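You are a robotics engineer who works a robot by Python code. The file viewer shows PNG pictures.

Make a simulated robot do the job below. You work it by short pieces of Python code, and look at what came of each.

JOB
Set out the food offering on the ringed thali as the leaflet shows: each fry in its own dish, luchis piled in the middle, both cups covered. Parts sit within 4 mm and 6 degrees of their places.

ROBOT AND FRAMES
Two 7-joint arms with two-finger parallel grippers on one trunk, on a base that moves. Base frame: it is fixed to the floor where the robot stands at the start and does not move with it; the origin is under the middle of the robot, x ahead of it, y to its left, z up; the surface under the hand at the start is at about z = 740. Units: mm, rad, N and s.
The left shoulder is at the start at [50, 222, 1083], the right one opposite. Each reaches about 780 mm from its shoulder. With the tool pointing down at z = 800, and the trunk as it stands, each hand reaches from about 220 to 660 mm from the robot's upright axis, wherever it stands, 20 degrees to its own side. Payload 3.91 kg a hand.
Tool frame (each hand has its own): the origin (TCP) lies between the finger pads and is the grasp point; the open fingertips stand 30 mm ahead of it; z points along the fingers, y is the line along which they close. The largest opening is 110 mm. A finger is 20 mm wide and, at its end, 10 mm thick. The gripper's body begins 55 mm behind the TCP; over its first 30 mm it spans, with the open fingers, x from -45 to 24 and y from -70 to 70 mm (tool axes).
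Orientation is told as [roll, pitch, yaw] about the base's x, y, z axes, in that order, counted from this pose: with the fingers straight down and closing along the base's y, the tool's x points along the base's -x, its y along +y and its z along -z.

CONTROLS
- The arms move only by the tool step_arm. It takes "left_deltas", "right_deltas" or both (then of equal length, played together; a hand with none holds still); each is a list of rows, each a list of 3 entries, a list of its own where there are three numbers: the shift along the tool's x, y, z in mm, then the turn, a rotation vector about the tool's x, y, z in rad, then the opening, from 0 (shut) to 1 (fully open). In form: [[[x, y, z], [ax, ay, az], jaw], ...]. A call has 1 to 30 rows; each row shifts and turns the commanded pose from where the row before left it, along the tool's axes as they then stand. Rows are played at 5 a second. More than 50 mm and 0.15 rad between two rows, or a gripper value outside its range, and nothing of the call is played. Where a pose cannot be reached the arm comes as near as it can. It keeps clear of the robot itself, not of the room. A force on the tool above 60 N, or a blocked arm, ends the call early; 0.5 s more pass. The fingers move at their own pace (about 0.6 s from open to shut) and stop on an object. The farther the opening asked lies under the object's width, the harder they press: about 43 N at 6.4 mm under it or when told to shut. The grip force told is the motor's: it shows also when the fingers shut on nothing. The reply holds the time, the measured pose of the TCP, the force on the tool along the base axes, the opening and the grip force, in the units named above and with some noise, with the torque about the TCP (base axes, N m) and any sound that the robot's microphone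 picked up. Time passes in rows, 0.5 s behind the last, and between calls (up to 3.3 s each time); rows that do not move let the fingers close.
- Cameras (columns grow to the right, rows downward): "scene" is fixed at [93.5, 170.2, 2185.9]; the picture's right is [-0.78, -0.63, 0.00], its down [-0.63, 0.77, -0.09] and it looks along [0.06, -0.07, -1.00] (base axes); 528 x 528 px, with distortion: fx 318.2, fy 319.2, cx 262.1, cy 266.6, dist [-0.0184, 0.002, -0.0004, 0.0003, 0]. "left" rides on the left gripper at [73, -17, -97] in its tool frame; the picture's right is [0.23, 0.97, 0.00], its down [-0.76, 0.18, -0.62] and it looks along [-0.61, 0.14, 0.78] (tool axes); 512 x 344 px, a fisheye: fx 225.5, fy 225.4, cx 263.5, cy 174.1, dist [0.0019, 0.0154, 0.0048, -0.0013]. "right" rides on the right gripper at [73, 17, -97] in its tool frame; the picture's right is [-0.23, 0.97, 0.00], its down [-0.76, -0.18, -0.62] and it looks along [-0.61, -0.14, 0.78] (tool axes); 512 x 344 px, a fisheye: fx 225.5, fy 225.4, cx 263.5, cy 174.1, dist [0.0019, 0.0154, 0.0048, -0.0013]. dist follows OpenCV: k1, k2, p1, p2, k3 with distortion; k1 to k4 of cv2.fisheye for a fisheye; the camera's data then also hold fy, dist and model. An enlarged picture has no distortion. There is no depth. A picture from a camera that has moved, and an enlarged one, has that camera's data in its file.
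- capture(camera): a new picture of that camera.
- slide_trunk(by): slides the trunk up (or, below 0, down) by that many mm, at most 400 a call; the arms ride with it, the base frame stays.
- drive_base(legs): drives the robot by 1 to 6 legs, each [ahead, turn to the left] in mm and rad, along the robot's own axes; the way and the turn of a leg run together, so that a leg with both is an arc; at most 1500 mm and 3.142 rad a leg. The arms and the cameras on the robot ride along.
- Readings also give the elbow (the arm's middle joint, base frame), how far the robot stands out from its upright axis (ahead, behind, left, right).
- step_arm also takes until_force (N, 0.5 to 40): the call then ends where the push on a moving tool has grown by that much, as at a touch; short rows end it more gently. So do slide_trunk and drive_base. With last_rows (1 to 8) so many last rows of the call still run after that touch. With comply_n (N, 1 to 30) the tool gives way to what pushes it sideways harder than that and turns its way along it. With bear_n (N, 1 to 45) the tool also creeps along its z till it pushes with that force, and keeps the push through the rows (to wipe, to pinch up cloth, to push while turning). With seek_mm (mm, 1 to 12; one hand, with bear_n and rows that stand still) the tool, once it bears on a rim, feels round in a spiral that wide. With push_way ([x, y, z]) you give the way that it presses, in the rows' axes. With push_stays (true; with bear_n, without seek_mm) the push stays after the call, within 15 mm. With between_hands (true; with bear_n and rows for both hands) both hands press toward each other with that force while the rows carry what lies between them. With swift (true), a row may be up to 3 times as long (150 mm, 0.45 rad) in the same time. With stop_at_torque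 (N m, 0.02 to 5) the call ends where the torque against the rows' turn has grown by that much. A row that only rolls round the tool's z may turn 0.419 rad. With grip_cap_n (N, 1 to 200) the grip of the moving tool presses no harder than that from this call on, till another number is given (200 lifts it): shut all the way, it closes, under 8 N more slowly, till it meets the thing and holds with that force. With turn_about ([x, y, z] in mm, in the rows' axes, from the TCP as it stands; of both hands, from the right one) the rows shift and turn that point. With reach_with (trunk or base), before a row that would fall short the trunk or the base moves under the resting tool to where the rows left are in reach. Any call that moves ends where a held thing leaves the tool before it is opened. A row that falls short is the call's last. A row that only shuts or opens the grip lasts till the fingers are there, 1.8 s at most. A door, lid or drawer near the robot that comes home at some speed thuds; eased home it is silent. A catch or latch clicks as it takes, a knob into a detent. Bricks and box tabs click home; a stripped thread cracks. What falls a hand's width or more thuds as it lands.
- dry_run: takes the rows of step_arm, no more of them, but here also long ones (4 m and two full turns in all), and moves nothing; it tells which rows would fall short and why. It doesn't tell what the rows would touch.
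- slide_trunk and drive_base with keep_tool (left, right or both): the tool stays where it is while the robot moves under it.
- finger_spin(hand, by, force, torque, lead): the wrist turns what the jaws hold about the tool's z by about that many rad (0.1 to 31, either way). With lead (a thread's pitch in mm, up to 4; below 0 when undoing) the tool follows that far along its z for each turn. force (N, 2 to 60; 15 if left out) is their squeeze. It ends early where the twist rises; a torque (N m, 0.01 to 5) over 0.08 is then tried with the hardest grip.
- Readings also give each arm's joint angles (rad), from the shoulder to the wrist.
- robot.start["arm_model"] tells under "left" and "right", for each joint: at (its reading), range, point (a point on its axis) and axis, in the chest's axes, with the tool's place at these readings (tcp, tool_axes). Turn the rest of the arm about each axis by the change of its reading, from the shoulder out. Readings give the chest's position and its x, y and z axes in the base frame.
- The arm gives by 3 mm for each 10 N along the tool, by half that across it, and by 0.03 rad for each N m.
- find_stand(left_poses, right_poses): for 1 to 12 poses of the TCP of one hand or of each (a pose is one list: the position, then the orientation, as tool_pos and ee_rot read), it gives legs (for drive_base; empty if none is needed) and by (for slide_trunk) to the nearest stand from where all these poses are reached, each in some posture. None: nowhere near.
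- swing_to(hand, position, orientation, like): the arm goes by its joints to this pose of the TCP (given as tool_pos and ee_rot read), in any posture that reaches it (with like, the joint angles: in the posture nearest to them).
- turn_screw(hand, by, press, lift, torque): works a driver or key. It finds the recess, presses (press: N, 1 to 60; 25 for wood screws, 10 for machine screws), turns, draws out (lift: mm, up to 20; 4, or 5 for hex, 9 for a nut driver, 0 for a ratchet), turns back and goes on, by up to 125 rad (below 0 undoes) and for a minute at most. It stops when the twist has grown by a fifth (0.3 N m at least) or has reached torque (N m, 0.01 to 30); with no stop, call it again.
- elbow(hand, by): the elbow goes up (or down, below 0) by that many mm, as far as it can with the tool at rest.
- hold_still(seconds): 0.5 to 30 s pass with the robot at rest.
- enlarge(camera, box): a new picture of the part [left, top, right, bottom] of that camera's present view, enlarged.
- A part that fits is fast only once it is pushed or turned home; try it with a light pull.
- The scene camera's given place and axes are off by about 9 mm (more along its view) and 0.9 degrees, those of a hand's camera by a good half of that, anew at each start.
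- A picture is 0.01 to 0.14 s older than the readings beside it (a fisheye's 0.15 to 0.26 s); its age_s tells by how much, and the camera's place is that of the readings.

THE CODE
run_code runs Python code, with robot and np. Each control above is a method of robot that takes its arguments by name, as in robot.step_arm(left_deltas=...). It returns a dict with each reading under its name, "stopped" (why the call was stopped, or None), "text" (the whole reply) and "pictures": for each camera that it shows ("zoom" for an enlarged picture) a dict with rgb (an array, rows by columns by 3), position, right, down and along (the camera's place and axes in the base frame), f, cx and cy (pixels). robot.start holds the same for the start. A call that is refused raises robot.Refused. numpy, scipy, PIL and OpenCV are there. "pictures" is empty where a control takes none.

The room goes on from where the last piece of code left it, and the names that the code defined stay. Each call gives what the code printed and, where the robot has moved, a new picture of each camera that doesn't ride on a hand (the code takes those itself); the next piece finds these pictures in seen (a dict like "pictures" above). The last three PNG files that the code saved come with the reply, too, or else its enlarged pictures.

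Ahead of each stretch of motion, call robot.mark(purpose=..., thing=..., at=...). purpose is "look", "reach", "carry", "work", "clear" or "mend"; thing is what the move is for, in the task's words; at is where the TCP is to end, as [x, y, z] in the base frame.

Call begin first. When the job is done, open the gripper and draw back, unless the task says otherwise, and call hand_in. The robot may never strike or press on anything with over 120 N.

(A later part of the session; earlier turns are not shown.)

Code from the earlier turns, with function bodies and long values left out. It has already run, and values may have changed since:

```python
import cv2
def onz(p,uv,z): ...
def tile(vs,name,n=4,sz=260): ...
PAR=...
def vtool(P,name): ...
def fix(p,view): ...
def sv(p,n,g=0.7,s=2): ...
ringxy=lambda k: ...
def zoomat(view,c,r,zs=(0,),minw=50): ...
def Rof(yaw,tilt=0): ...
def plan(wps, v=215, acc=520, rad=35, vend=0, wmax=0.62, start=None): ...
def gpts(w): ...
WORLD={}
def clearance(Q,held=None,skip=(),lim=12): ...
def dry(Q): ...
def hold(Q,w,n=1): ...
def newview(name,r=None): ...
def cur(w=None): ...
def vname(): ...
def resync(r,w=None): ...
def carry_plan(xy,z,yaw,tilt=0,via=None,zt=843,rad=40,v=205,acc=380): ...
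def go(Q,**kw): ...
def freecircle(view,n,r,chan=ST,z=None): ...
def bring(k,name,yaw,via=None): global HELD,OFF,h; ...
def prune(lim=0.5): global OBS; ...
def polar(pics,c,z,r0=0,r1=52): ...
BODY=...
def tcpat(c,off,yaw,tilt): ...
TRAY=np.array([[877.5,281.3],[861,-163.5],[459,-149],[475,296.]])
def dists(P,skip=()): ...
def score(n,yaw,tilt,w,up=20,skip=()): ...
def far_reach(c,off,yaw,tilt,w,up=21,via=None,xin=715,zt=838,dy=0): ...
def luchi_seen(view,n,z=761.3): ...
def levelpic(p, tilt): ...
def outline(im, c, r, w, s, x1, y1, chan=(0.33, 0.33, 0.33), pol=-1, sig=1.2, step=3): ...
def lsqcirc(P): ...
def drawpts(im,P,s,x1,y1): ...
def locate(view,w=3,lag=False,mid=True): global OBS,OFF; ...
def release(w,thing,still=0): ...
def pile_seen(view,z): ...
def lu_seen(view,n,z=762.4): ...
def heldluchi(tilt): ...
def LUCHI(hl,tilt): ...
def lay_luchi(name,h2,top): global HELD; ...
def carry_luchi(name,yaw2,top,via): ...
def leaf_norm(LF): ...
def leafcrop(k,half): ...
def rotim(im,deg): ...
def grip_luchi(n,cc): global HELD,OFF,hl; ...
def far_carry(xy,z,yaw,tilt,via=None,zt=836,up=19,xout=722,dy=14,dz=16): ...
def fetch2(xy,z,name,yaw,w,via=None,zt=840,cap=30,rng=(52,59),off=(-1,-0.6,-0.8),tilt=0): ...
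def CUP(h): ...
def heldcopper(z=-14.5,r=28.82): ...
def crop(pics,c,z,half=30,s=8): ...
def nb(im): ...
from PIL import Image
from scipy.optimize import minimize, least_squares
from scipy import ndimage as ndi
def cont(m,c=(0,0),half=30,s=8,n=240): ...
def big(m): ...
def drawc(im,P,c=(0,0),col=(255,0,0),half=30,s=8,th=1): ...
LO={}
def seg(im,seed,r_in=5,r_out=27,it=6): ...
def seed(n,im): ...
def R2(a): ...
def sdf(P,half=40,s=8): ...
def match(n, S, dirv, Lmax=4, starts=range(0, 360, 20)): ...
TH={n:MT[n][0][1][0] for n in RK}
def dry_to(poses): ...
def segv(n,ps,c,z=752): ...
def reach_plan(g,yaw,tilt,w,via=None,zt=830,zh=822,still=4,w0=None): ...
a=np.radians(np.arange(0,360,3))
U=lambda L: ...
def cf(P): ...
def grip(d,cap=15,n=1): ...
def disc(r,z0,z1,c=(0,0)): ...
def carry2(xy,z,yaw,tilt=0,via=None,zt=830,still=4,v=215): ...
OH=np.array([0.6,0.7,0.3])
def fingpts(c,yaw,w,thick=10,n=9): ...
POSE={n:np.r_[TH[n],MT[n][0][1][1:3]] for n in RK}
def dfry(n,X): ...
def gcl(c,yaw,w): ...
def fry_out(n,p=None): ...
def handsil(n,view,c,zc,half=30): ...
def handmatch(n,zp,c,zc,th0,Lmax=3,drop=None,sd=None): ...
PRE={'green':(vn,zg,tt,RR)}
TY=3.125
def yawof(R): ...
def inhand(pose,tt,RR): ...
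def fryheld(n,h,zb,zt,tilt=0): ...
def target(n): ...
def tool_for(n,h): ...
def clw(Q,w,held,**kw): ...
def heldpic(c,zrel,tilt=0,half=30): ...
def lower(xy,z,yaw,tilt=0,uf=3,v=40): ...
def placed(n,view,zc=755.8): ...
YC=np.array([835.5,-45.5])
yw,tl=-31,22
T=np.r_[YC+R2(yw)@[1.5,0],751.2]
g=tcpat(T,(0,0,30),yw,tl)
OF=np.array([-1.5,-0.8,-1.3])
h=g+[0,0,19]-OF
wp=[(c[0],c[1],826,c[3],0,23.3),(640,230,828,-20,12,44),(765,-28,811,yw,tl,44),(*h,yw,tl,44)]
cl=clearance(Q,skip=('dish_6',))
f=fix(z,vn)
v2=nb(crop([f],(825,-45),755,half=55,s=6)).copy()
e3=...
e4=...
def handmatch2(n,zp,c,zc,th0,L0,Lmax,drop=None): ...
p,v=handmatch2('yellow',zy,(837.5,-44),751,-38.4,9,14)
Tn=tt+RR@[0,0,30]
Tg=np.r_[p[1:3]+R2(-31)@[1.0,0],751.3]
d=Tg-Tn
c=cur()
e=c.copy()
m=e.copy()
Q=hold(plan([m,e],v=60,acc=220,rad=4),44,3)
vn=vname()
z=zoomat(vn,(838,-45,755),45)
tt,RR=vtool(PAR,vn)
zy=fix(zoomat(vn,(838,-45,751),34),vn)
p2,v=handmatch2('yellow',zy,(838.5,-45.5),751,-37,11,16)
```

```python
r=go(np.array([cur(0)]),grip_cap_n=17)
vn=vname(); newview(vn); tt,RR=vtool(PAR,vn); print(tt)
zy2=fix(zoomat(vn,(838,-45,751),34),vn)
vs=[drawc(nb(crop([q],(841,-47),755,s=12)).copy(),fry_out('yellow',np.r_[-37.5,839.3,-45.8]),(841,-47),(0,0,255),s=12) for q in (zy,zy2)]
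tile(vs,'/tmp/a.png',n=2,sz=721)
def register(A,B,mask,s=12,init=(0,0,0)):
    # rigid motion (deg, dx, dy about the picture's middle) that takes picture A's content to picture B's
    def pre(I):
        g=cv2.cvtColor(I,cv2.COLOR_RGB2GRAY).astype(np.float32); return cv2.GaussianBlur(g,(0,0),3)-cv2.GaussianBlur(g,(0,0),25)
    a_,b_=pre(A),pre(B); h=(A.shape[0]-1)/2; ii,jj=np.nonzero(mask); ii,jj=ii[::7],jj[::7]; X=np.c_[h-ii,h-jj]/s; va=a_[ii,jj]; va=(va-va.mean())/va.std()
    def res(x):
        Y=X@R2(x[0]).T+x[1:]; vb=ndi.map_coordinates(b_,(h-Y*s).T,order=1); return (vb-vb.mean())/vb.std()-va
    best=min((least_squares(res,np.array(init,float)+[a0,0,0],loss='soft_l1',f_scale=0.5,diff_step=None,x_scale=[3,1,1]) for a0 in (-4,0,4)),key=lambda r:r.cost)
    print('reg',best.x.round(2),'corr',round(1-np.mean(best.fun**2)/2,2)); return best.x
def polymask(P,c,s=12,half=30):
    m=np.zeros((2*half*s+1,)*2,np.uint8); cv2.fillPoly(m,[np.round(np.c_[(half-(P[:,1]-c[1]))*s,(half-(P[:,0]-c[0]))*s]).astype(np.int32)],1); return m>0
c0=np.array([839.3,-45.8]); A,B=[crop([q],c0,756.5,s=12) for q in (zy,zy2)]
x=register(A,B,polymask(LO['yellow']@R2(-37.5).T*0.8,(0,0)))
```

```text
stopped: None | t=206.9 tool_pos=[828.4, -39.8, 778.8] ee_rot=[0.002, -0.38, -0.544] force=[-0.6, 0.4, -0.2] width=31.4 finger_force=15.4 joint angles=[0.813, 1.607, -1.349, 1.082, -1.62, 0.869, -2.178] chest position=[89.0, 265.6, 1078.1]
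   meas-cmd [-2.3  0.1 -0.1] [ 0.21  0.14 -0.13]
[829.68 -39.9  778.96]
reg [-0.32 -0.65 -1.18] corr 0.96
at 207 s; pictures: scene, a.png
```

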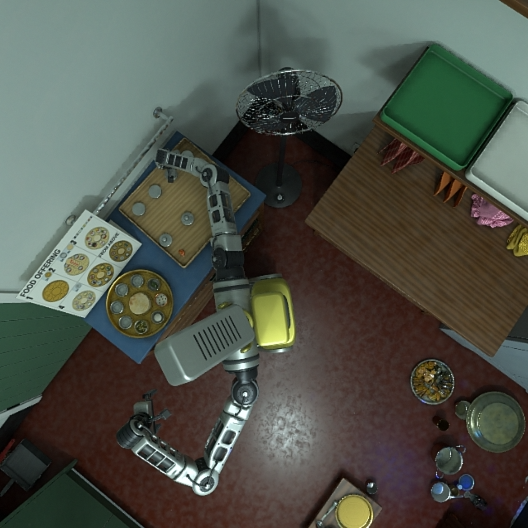

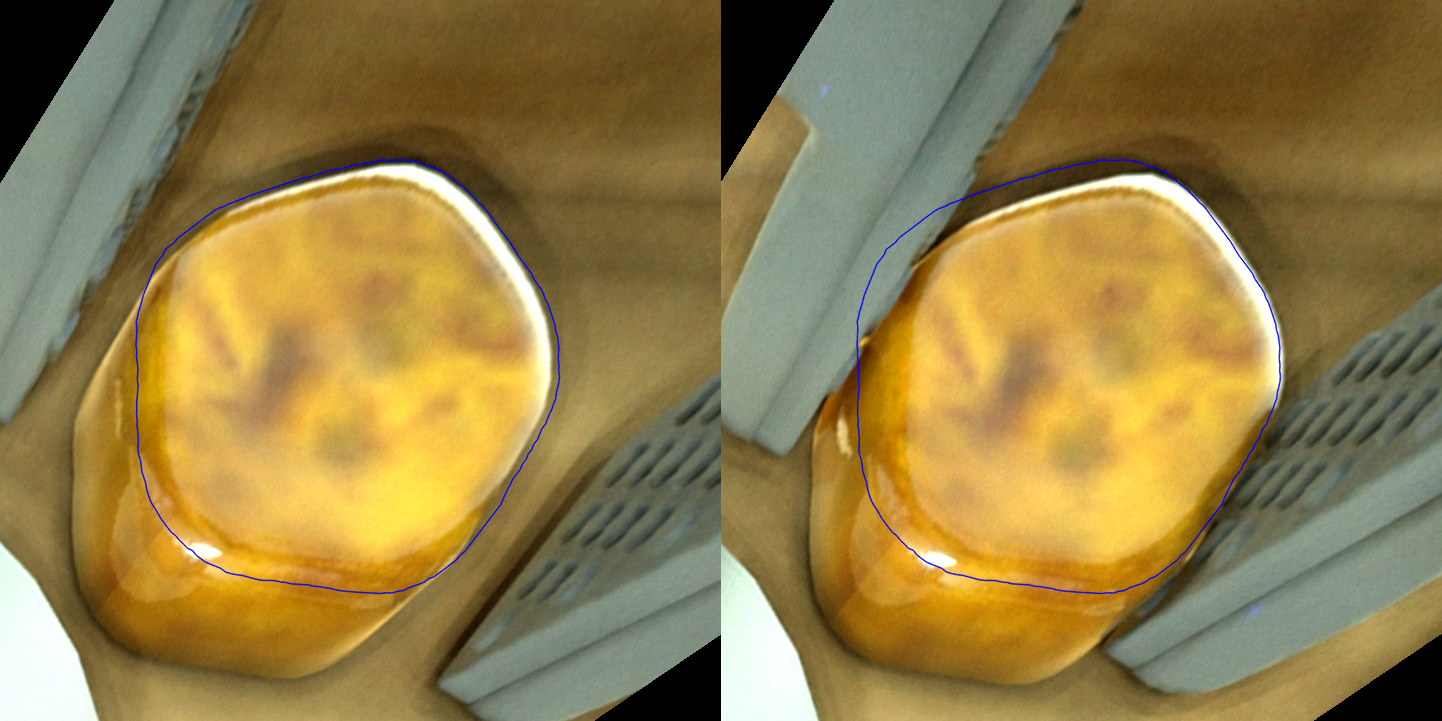

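```python
H=inhand(np.array([-37.8,838.65,-47.0]),tt,RR); print(H,yawof(RR))
REF=dict(p=zy2,zrel=756.5-tt[2],h=H.copy(),tilt=22); zb=744.7-tt[2]
HELD=fryheld('yellow',H,zb,757.3-tt[2],22); WORLD.pop('yellow',None)
xy,yw=tool_for('yellow',H); print(xy,yw,target('yellow'),PAR['dish_7'],ringxy(7))
c=cur(); xy=xy-OH[:2]
wp=[(c[0]-2,c[1],c[2]+21,c[3],22,0),(760,-30,814,c[3],22,0),(650,240,828,-10,22,0),(xy[0],xy[1],826,yw,22,0),(xy[0],xy[1],804,yw,22,0)]
Q=hold(plan(wp,rad=[9,50,90,20],v=215,acc=400),0,4); cl=clw(Q,33,HELD); print(len(Q),cl,dry(Q),Q[:5].round(1))
assert all(v[0]>2.5 for v in cl.values()) and cl['rail'][0]>14 and dry(Q).startswith('every row')
robot.mark(purpose='carry',thing='yellow fry',at=[float(xy[0]),float(xy[1]),795.0])
r=go(Q)
vn=vname(); vs=locate(vn); tt,RR=vtool(PAR,vn); print(tt,yawof(RR))
def heldcheck(n,sc=0.8):
    tl=REF['tilt']; h=REF['h']; zh=heldpic(h[1:3],REF['zrel'],tl)
    A,B=[crop([levelpic(q,tl)],h[1:3],REF['zrel'],s=12) for q in (REF['p'],zh)]
    x=register(A,B,polymask(LO[n]@R2(h[0]).T*sc,(0,0)))
    tile([drawc(nb(v).copy(),fry_out(n,h),h[1:3],(0,0,255),s=12) for v in (A,B)],'/tmp/a.png',n=2,sz=721); return h+x
H2=heldcheck('yellow'); tile(vs,'/tmp/b.png',n=4,sz=300)
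```

```text
[-6.61 11.34 -1.43] -31.18687138962474
[586.14 478.91] 9.738128610375256 [597.57 479.42] [597.06 479.84] [598.07 479.01]
23 {'dish_7': (7.2, 18), 'st3': (11.4, 2), 'trayrim': (4.4, 0), 'rail': (22.9, 1), 'floor': (3.2, 0)} every row is in reach [[829.8 -39.9 788.3 -31.   22.    0. ]
 [820.4 -38.7 801.6 -31.   22.    0. ]
 [793.  -34.7 807.2 -31.   22.    0. ]
 [761.8 -17.6 813.2 -30.   22.    0. ]
 [740.6  17.7 816.5 -27.3  22.    0. ]]
stopped: None | t=211.6 tool_pos=[586.6, 477.3, 803.7] ee_rot=[0.004, -0.385, 0.163] force=[0.0, -0.7, -0.3] width=31.6 finger_force=15.4 joint angles=[1.089, 0.724, -1.272, 1.766, -2.311, 1.627, -1.522] chest position=[88.5, 265.7, 1080.8]
   meas-cmd [ 1.1 -0.9 -0.3] [ 0.22 -0.02 -0.31]
[('mid', 0.13), ('dish_1', 0.17), ('dish_0', 0.09), ('dish_7', 0.18), ('dish_6', 0.21)]
OFF [ 0.61 -0.3   0.02] [ 0.16 -0.07 -0.31]
[586.15 477.9  804.02] 9.424541343195713
reg [ 0.51  0.21 -0.04] corr 0.71
at 212 s; pictures: scene, a.png, b.png
```

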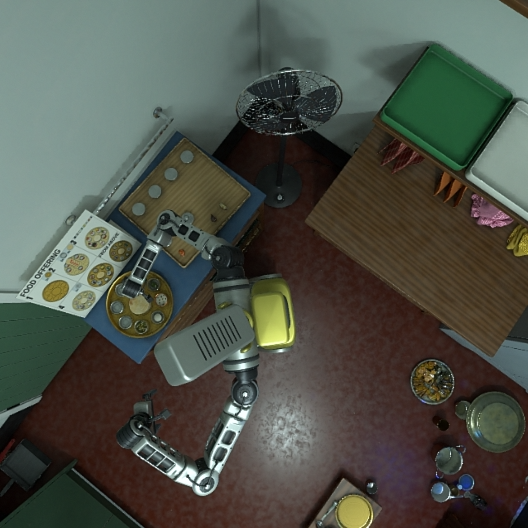

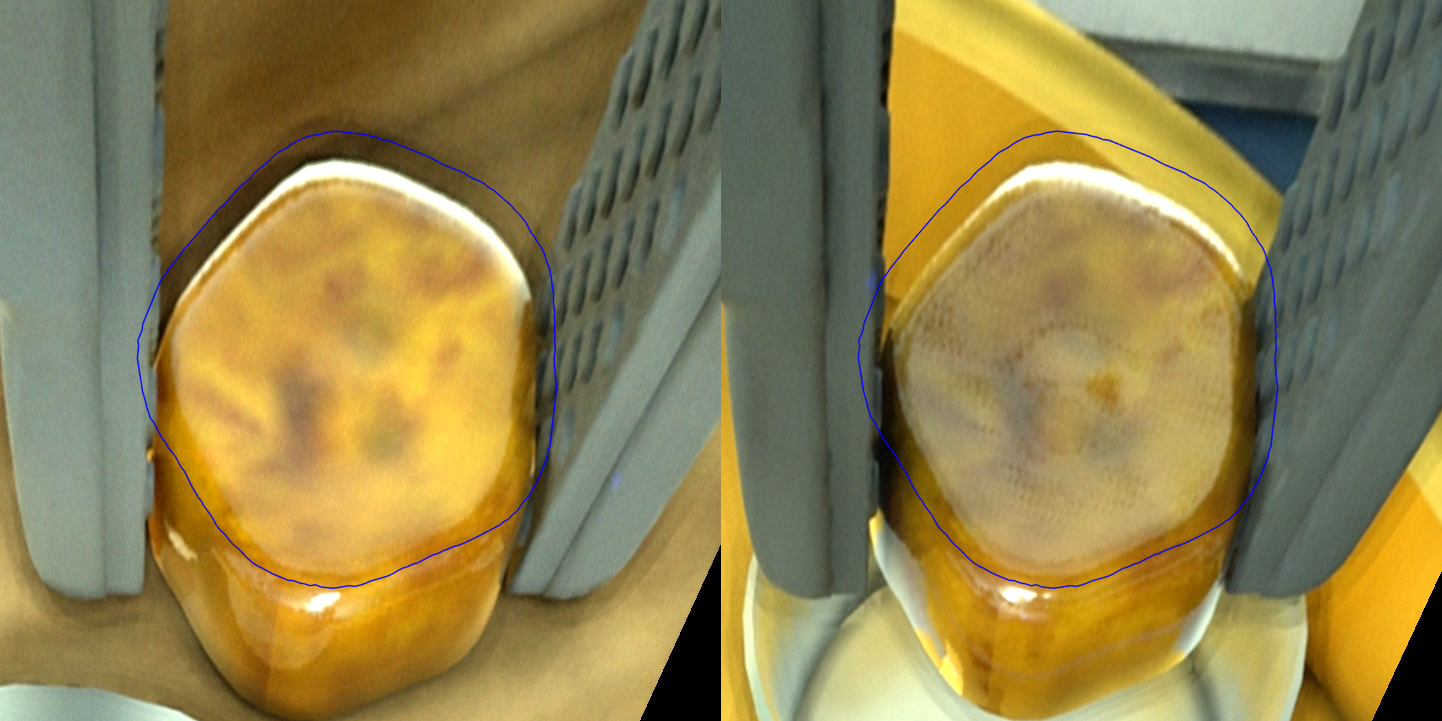

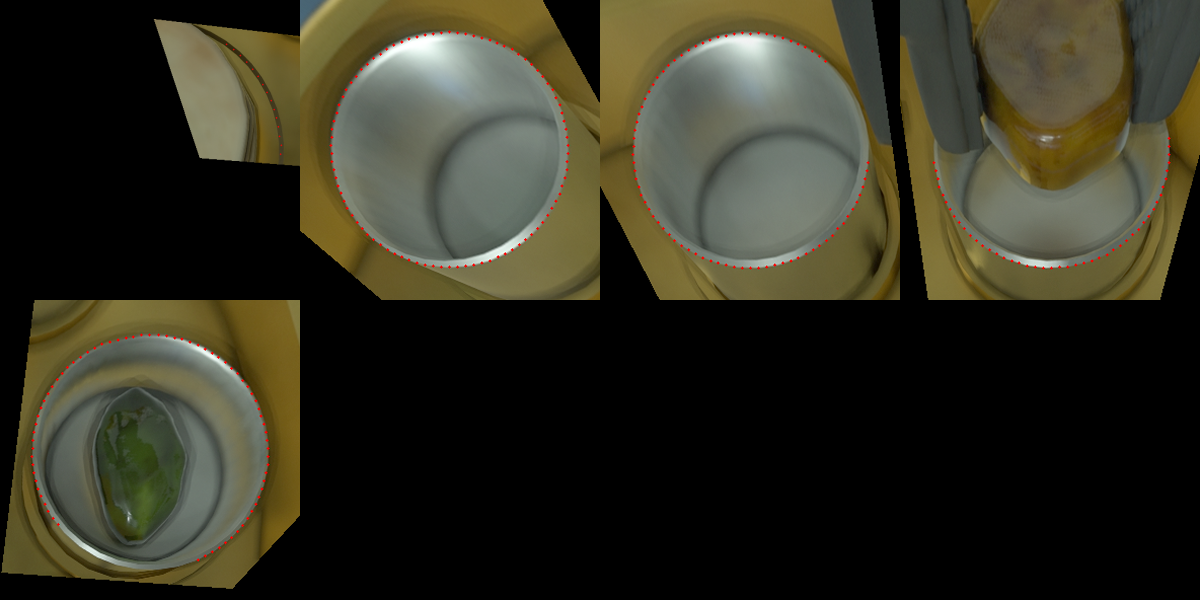

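```python
H2=H+[0.2,0,0]; xy,yw=tool_for('yellow',H2)
r=lower(xy,795.2,yw,22,uf=2.5)
r=release(39,'yellow fry',still=3); HELD=None
vn=vname(); vs=locate(vn); tt,RR=vtool(PAR,vn); print(tt,yawof(RR))
im,zp=placed('yellow',vn,758.3); im2,zp2=placed('green',vn,755.8); tile([im,im2],'/tmp/a.png',n=2,sz=721)
c7=ringxy(7); A=crop([zy],c0,756.5,s=12); B=crop([zp],c7,759.9,s=12)
x=register(A,B,polymask(LO['yellow']@R2(-37.5).T*0.85,(0,0)),init=(40.6,0,0)); print('theta now',-37.5+x[0],'wanted',TY)
```

```text
move [-0.01  1.04 -8.82  0.11]
stopped: None | t=212.6 tool_pos=[586.2, 479.7, 796.1] ee_rot=[-0.001, -0.384, 0.17] force=[0.5, -0.7, -0.3] width=31.6 finger_force=15.3 joint angles=[1.08, 0.714, -1.283, 1.747, -2.32, 1.609, -1.525] chest position=[88.5, 265.7, 1080.8]
   meas-cmd [0.7 0.4 0.9] [-0.05 -0.01 -0.13]
stopped: None | t=214.2 tool_pos=[586.7, 479.4, 795.7] ee_rot=[-0.001, -0.384, 0.17] force=[0.6, 0.2, -0.6] width=39.3 finger_force=0.1 joint angles=[1.079, 0.717, -1.283, 1.749, -2.32, 1.607, -1.527] chest position=[88.5, 265.7, 1080.8]
   meas-cmd [1.2 0.1 0.5] [-0.05 -0.01 -0.13]
[('mid', 0.14), ('dish_1', 0.22), ('dish_0', 0.11), ('dish_7', 0.18), ('dish_6', 0.19)]
OFF [ 0.48 -0.13  0.33] [-0.03  0.07 -0.12]
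[586.01 479.12 795.51] 9.730651390402159
reg [41.05 -1.55  0.54] corr 0.82
theta now 3.5469655914233584 wanted 3.125
at 214 s; pictures: scene, a.png
```

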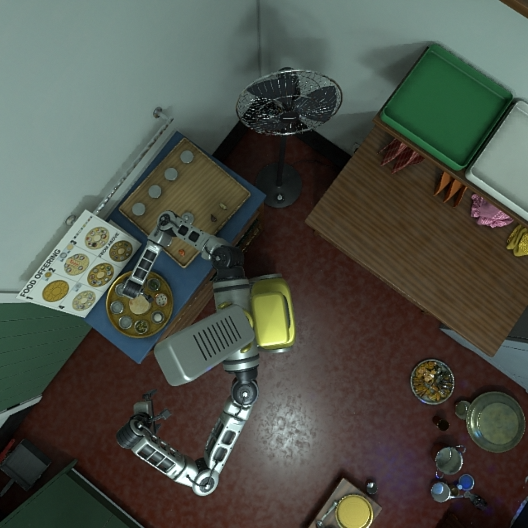

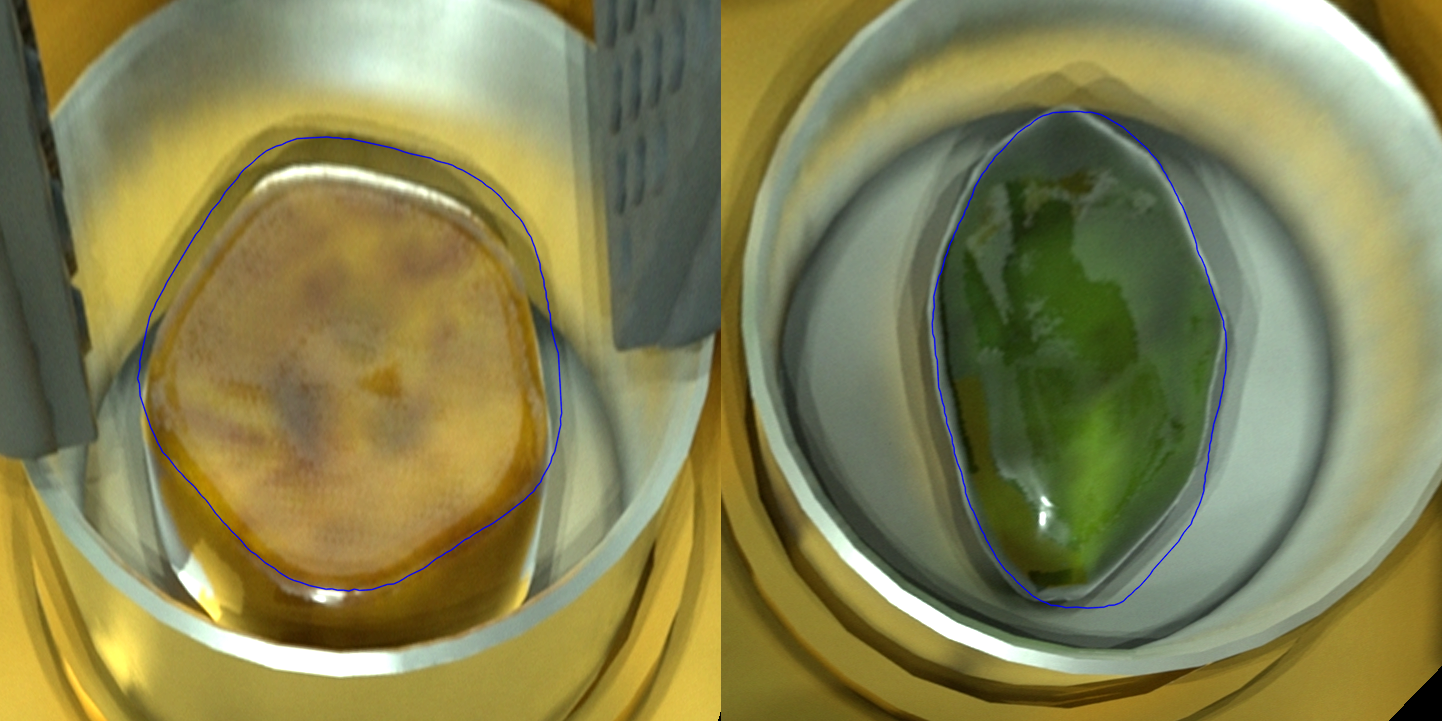

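```python
POSE['beige']=np.array([90.1,512.3,-27.8]); WORLD['beige']=(512.3,-27.8,9,757)
g=np.r_[512.3,-27.9,778.7]-np.array([-1,0.2,-0.4])
c=cur(); wp=[(c[0]-4,c[1]-4,828,c[3],20,39),(548,200,828,0,6,34),(g[0],g[1],818,0,0,32),(*g,0,0,32)]
Q=hold(plan(wp,rad=[22,90,24],acc=450),32,4); cl=clearance(Q,skip=('dish_7',)); print(len(Q),cl,dry(Q))
xy,yw=tool_for('beige',np.array([90.1,0,0])); print(dry_to(list(Q[::3])+[Q[-1],(*g[:2],830,0,0),(560,260,830,-45,0),(*xy,830,yw,0),(*xy,783,yw,0)])['text'])
P=np.r_[xy,783]+np.vstack([gpts(22),BODY])@Rof(yw,0).T; print({k:round(float(v),1) for k,v in dists(P).items() if v<60})
assert all(v[0]>3 for v in cl.values()) and dry(Q).startswith('every row')
```

```text
21 {'beige': (6.7, 15), 'floor': (4.4, 20)} every row is in reach
every row is in reach
{'dish_1': 36.0, 'dish_0': -9.5, 'dish_7': 34.1, 'pile': 32.3, 'thrim': 17.9, 'leaflet': 33.8, 'floor': 8.3}
at 214 s; pictures: scene
```

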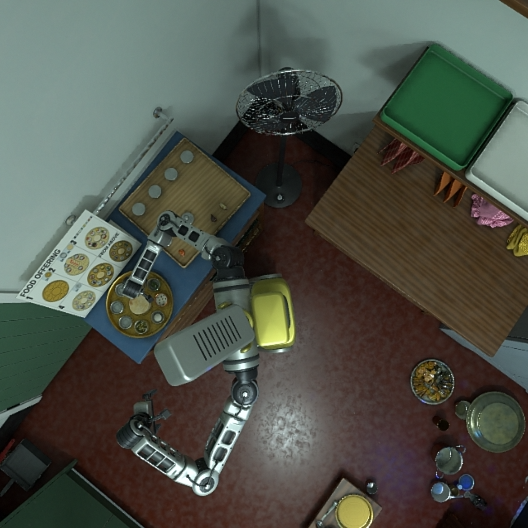

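```python
robot.mark(purpose='reach',thing='beige fry',at=[512.3,-27.8,778.7])
r=go(Q)
vn=vname(); newview(vn); z=zoomat(vn,(512,-28,755),45); sv(z,'/tmp/a.png',s=1.5); tt,RR=vtool(PAR,vn); print(tt,yawof(RR))
zb1=fix(zoomat(vn,(512,-28,752),36),vn); PRE['beige']=(vn,zb1,tt,RR)
p2,v=handmatch2('beige',zb1,(512.3,-28),752,90,3,8); Image.fromarray(cv2.resize(v,None,fx=1.5,fy=1.5)).save('/tmp/b.png')
```

```text
stopped: None | t=218.5 tool_pos=[512.3, -27.3, 778.1] ee_rot=[-0.001, 0.005, -0.005] force=[-0.1, 0.1, -0.6] width=32.5 finger_force=0.1 joint angles=[0.855, 2.304, -1.826, 2.166, -1.578, 0.654, -2.519] chest position=[89.6, 265.9, 1079.6]
   meas-cmd [-1.   0.8 -1. ] [-0.06  0.29 -0.29]
[512.72 -27.6  779.01] -0.29971670868557965
beige rms 0.47 [ 89.5 513.3 -27.8   3.6  -0.5]
at 219 s; pictures: scene, a.png, b.png
```

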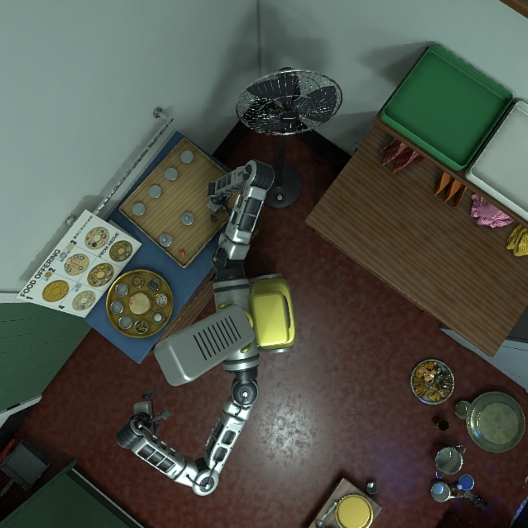

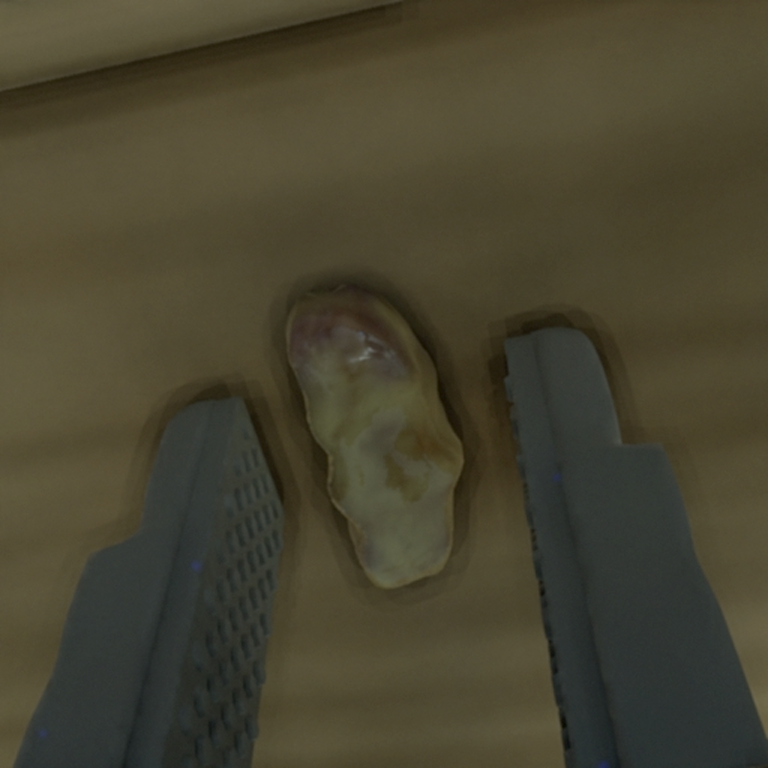

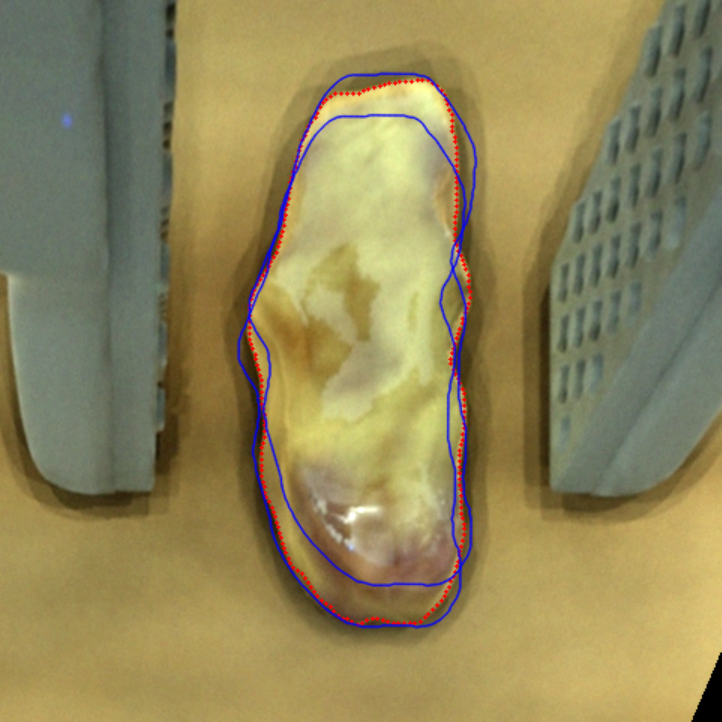

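```python
def closeon(n,pose,zp1,zreg,cap=15,sc=0.8,d=(0,0,0)):
    global vn,tt,RR,REF,H,HELD
    r=grip(np.array(d,float),cap)
    vn=vname(); newview(vn); tt,RR=vtool(PAR,vn); c0=pose[1:3]
    zp2=fix(zoomat(vn,(*c0,752),36),vn); A,B=[crop([q],c0,zreg,s=12) for q in (zp1,zp2)]
    x=register(A,B,polymask(LO[n]@R2(pose[0]).T*sc,(0,0))); ps=pose+x
    tile([drawc(nb(A).copy(),fry_out(n,pose),c0,(0,0,255),s=12),drawc(nb(B).copy(),fry_out(n,ps),c0,(0,0,255),s=12)],'/tmp/a.png',n=2,sz=721)
    H=inhand(ps,tt,RR); REF=dict(p=zp2,zrel=zreg-tt[2],h=H.copy(),tilt=0,zb=744.7-tt[2]); HELD=fryheld(n,H,744.7-tt[2],757-tt[2]); WORLD.pop(n,None); print('H',H.round(2),'base',round(REF['zb'],1))
closeon('beige',np.array([89.8,513.2,-27.8]),zb1,754.5)
```

```text
stopped: None | t=220.2 tool_pos=[512.4, -27.2, 778.1] ee_rot=[-0.001, 0.005, -0.005] force=[0.5, -0.1, -0.2] width=16.3 finger_force=12.7 joint angles=[0.855, 2.304, -1.826, 2.166, -1.578, 0.654, -2.519] chest position=[89.6, 265.9, 1079.6]
   meas-cmd [-0.9  0.9 -1. ] [-0.06  0.29 -0.29]
reg [ 0.77  0.24 -0.1 ] corr 0.67
H [90.86  0.69 -0.33] base -34.3
at 220 s; pictures: scene, a.png
```

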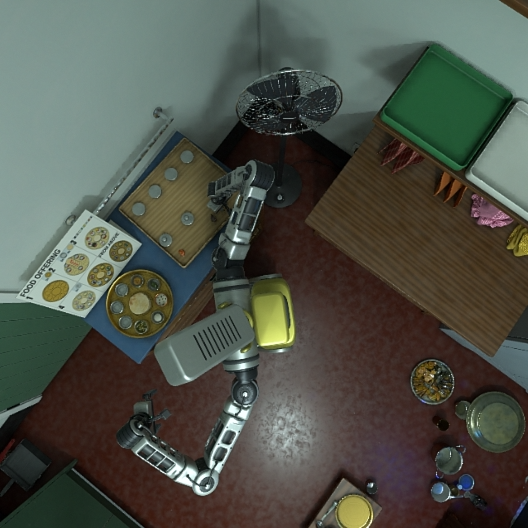

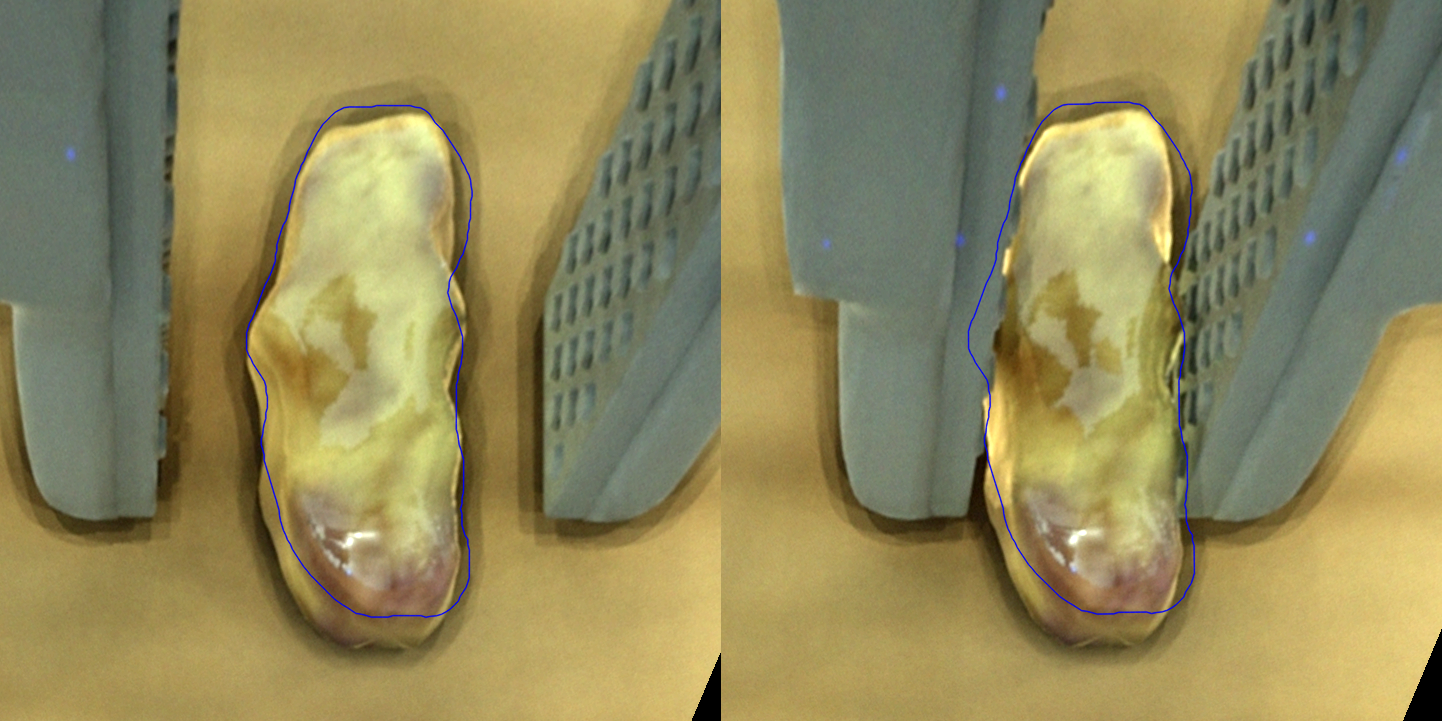

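```python
def carryfry(n,via,w,zt=826,zh=803):
    global vn,tt,RR,H2
    xy,yw=tool_for(n,H); c=cur(); xy=xy-OH[:2]
    wp=[(c[0],c[1],zt,c[3],0,0)]+[(v[0],v[1],zt,c[3]+v[2]*(yw-c[3]),0,0) for v in via]+[(xy[0],xy[1],zt,yw,0,0),(xy[0],xy[1],zh,yw,0,0)]
    Q=hold(plan(wp,rad=[28]+[90]*len(via)+[20],v=215,acc=400),0,4); cl=clw(Q,w,HELD); print(len(Q),cl,dry(Q))
    assert all(v[0]>3 for v in cl.values()) and cl.get('leaflet',(99,))[0]>15 and dry(Q).startswith('every row')
    robot.mark(purpose='carry',thing=n+' fry',at=[float(xy[0]),float(xy[1]),786.0])
    r=go(Q); assert r['stopped'] is None
    vn=vname(); vs=locate(vn); tt,RR=vtool(PAR,vn); print(tt,yawof(RR))
    H2=heldcheck(n); tile(vs,'/tmp/b.png',n=4,sz=300)
carryfry('beige',[(548,200,0.4)],17)
```

```text
23 {'dish_0': (6.2, 22), 'floor': (3.4, 0)} every row is in reach
stopped: None | t=224.9 tool_pos=[625.2, 553.3, 803.7] ee_rot=[-0.004, 0.0, -1.534] force=[-0.3, 0.4, 1.0] width=16.3 finger_force=12.5 joint angles=[1.215, 0.401, -1.145, 0.995, -1.993, 1.62, -0.276] chest position=[89.0, 265.9, 1078.2]
   meas-cmd [ 1.3 -0.3  0.7] [-0.01  0.23 -0.15]
dropped {'dish_2'}
[('mid', 0.18), ('dish_1', 0.37), ('dish_0', 0.09)]
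OFF [1.48 0.5  0.11] [-0.04  0.2  -0.15]
[625.43 554.13 803.11] -87.88785954124732
reg [ 0.17 -0.03 -0.12] corr 0.6
at 225 s; pictures: scene, a.png, b.png
```

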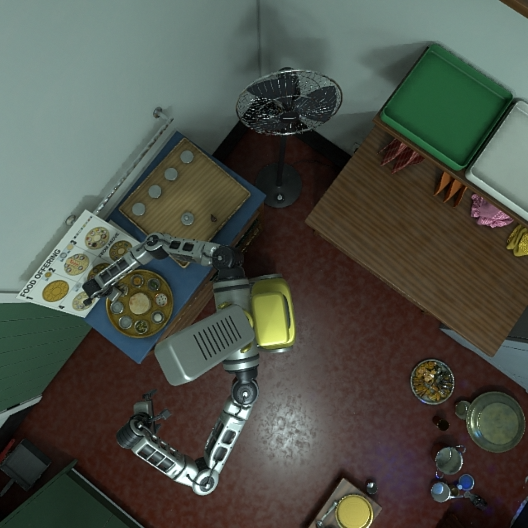

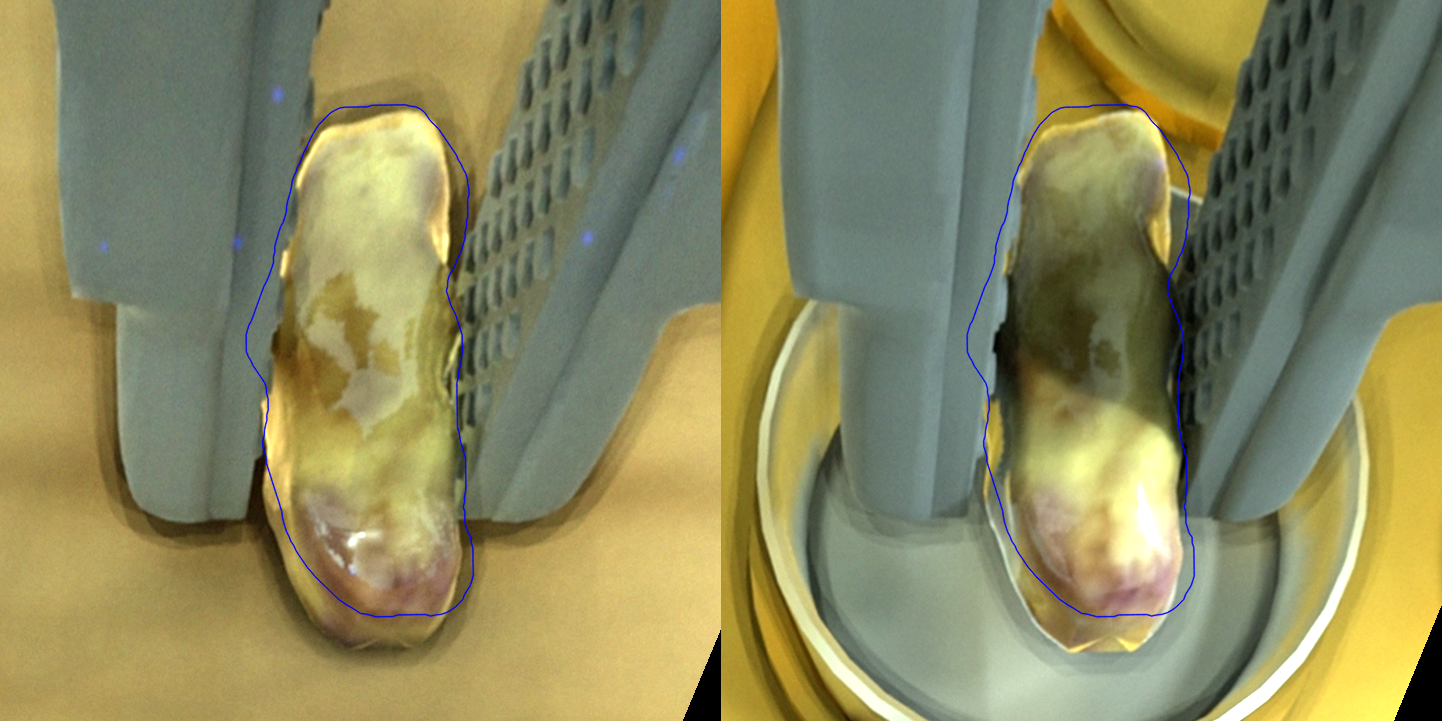

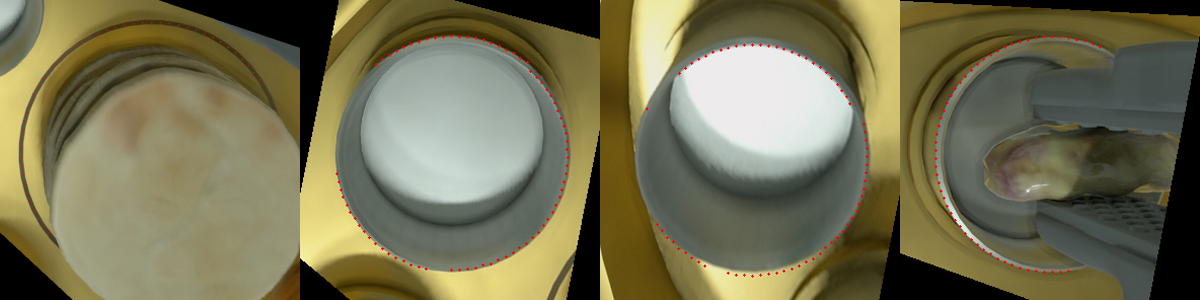

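```python
xy,yw=tool_for('beige',H2)
r=lower(xy,782.7,yw,0,uf=2.5)
r=release(21,'beige fry',still=3); HELD=None
vn=vname(); vs=locate(vn); tt,RR=vtool(PAR,vn); print(tt,yawof(RR))
im,zp=placed('beige',vn,756.5); Image.fromarray(im).save('/tmp/a.png')
p3,v=handmatch2('beige',zp,ringxy(0),755.3,3,3,8); print(ringxy(0),PAR['dish_0'])
```

```text
move [ -0.76   0.17 -20.41  -0.02]
stopped: None | t=226.2 tool_pos=[624.6, 553.4, 782.5] ee_rot=[-0.004, -0.002, -1.532] force=[-0.1, 0.0, 0.9] width=16.3 finger_force=12.3 joint angles=[1.187, 0.389, -1.157, 0.967, -2.004, 1.576, -0.286] chest position=[89.0, 265.9, 1078.2]
   meas-cmd [ 1.4 -0.4 -0.1] [-0.12  0.22 -0.02]
stopped: None | t=227.4 tool_pos=[624.6, 553.4, 782.5] ee_rot=[-0.004, -0.002, -1.532] force=[0.2, -0.3, -0.5] width=21.4 finger_force=0.1 joint angles=[1.187, 0.389, -1.157, 0.967, -2.004, 1.576, -0.286] chest position=[89.0, 265.9, 1078.2]
   meas-cmd [ 1.4 -0.4 -0.1] [-0.12  0.22 -0.02]
dropped {'dish_2'}
[('mid', 0.17), ('dish_1', 0.36), ('dish_0', 0.07)]
OFF [ 1.29  0.65 -0.09] [-0.09  0.16 -0.05]
[624.48 554.44 782.5 ] -87.80644540398453
beige rms 0.55 [  2.8 624.1 554.4   4.3  -0.6]
[624.28 553.55] [624.21 553.69]
at 227 s; pictures: scene, a.png
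```

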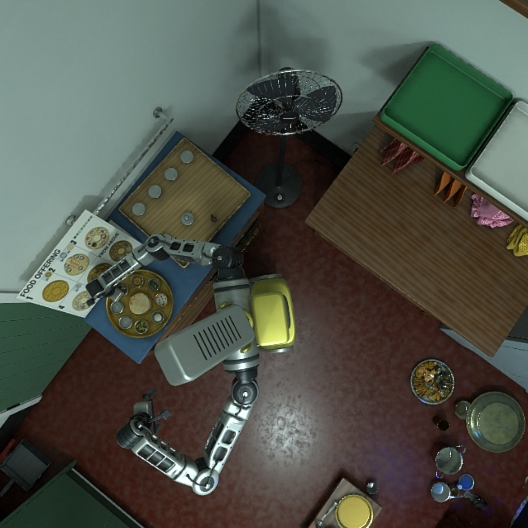

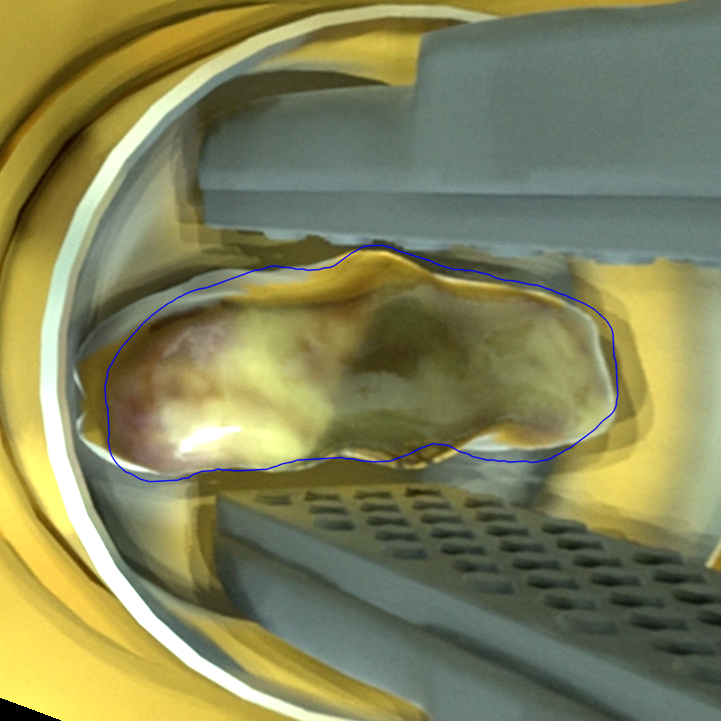

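```python
def gripgeo(n,yaw):
    q=LO[n]@R2(POSE[n][0]-yaw).T; out=[]
    for x0 in np.arange(-14,14.1,2):
        m=np.abs(q[:,0]-x0)<0.6; out.append((x0,q[m,1].max().round(1),q[m,1].min().round(1)))
    m=cv2.moments(q.astype(np.float32)); print('centroid',round(m['m10']/m['m00'],1),round(m['m01']/m['m00'],1),'x',q[:,0].min().round(1),q[:,0].max().round(1)); print(np.array(out).T)
gripgeo('orange',-11); gripgeo('purple',-2); gripgeo('purple',-21)
print(POSE)
```

```text
centroid -0.1 1.3 x -17.8 17.8
[[-14.  -12.  -10.   -8.   -6.   -4.   -2.    0.    2.    4.    6.    8.   10.   12.   14. ]
 [ 10.7  11.1  11.4  11.4  11.4  11.2  10.6  10.3  10.3  10.7  11.   11.4  11.6  11.5  10.9]
 [ -3.8  -6.4  -8.4  -9.9 -10.3 -10.6 -11.  -11.5 -11.8 -11.6 -10.9  -9.5  -7.7  -5.5  -3. ]]
centroid -2.9 1.9 x -19.4 18.5
[[-14.  -12.  -10.   -8.   -6.   -4.   -2.    0.    2.    4.    6.    8.   10.   12.   14. ]
 [ 13.6  15.5  16.3  16.2  16.2  16.1  15.2  14.6  14.   12.9  11.    8.2   5.7   1.9  -1.3]
 [ -8.   -9.7  -9.9  -9.5  -8.   -9.7  -9.6  -8.9  -9.3  -9.2  -8.8  -8.7  -8.6  -6.2  -6.7]]
centroid -3.4 0.9 x -18.7 19.6
[[-14.  -12.  -10.   -8.   -6.   -4.   -2.    0.    2.    4.    6.    8.   10.   12.   14. ]
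 [ 12.5  12.9  13.8  13.8  13.8  13.8  13.8  13.3  12.2  10.7   9.5   7.8   6.2   4.2   3.1]
 [-11.1 -11.6 -12.1 -13.1 -12.5 -11.2  -9.5 -10.4  -9.3  -8.   -7.9  -6.8  -5.8  -5.2  -1.9]]
{'beige': array([ 90.1, 512.3, -27.8]), 'orange': array([ 33.95, 522.88, 252.17]), 'purple': array([-21.18, 513.27,  42.07]), 'green': array([-59.  , 783.14, -44.42]), 'yellow': array([-38.37, 836.5 , -46.  ])}
at 227 s; pictures: none, as the robot has not moved
```

```python
WORLD['orange']=(522.5,252.2,11.8,757); yw=-11
g=np.r_[522.6,252.2,778.5]-np.array([-0.5,0.2,-0.5])
c=cur(); wp=[(c[0],c[1],826,c[3],0,21),(g[0]+12,g[1]+35,822,yw-6,0,37),(g[0],g[1],812,yw,0,37),(*g,yw,0,37)]
Q=hold(plan(wp,rad=[20,30,16],acc=450),37,4); cl=clearance(Q,skip=('dish_0',)); print(len(Q),cl,dry(Q),Q[:4].round(1))
assert all(v[0]>3 for v in cl.values()) and dry(Q).startswith('every row')
robot.mark(purpose='reach',thing='orange fry',at=[522.6,252.2,778.5])
r=go(Q)
vn=vname(); newview(vn); z=zoomat(vn,(522.6,252.2,755),45); sv(z,'/tmp/a.png',s=1.5); tt,RR=vtool(PAR,vn); print(tt,yawof(RR))
zo1=fix(zoomat(vn,(522.6,252.2,752),36),vn); PRE['orange']=(vn,zo1,tt,RR)
p2,v=handmatch2('orange',zo1,(522.8,252.2),752,34,3,8); Image.fromarray(cv2.resize(v,None,fx=1.5,fy=1.5)).save('/tmp/b.png')
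```

```text
20 {'orange': (6.6, 14), 'leaflet': (36.3, 0), 'floor': (4.3, 19)} every row is in reach [[623.2 553.8 793.3 -87.8   0.   21. ]
 [622.5 551.7 816.9 -87.2   0.   21.1]
 [617.5 536.6 825.7 -83.2   0.   22. ]
 [609.4 511.9 825.4 -76.6   0.   23.5]]
stopped: None | t=231.5 tool_pos=[523.7, 252.0, 778.5] ee_rot=[0.001, 0.001, -0.194] force=[-0.1, 0.3, -0.3] width=36.5 finger_force=0.0 joint angles=[0.792, 1.491, -1.211, 2.281, -1.892, 1.297, -1.3] chest position=[89.0, 265.9, 1078.2]
   meas-cmd [ 0.6  0.  -0.5] [ 0.07  0.05 -0.12]
[523.25 251.89 779.08] -11.233034940856555
orange rms 0.71 [ 34.8 523.3 252.6   3.9  -0.7]
at 232 s; pictures: scene, a.png, b.png
```

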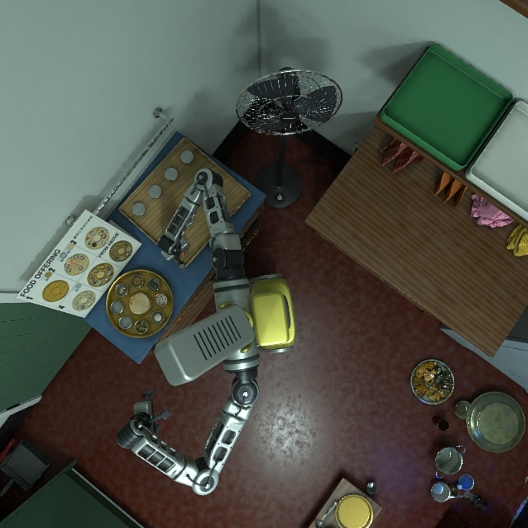

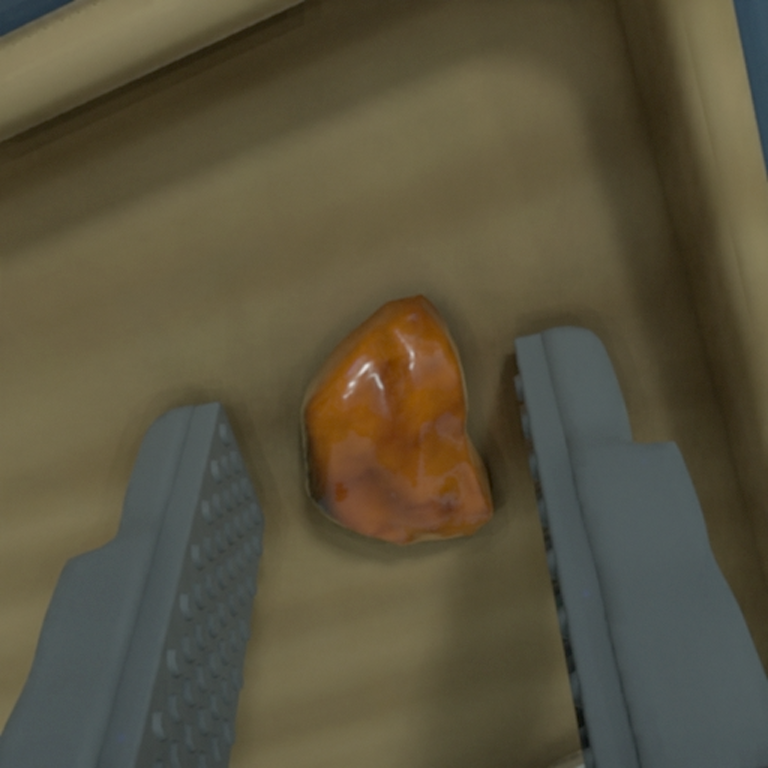

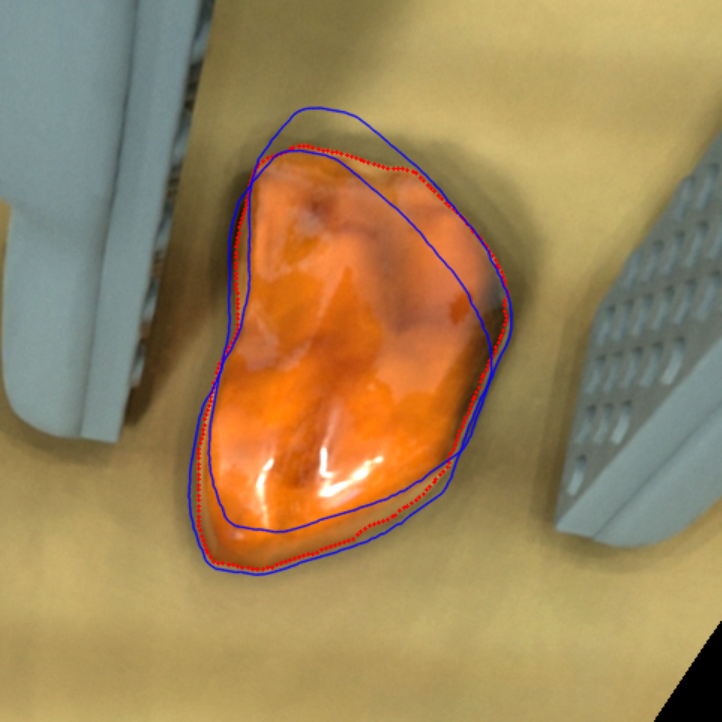

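```python
closeon('orange',np.array([34.3,523.3,252.5]),zo1,754.5,sc=0.78)
```

```text
stopped: None | t=233.2 tool_pos=[523.7, 252.0, 778.7] ee_rot=[0.001, 0.001, -0.194] force=[0.1, -0.2, -0.8] width=21.2 finger_force=13.0 joint angles=[0.792, 1.491, -1.211, 2.283, -1.892, 1.297, -1.3] chest position=[89.0, 265.9, 1078.2]
   meas-cmd [ 0.6  0.  -0.3] [ 0.07  0.05 -0.12]
reg [-1.36 -0.56 -0.63] corr 0.84
H [44.17 -0.5  -0.09] base -34.4
at 233 s; pictures: scene, a.png
```

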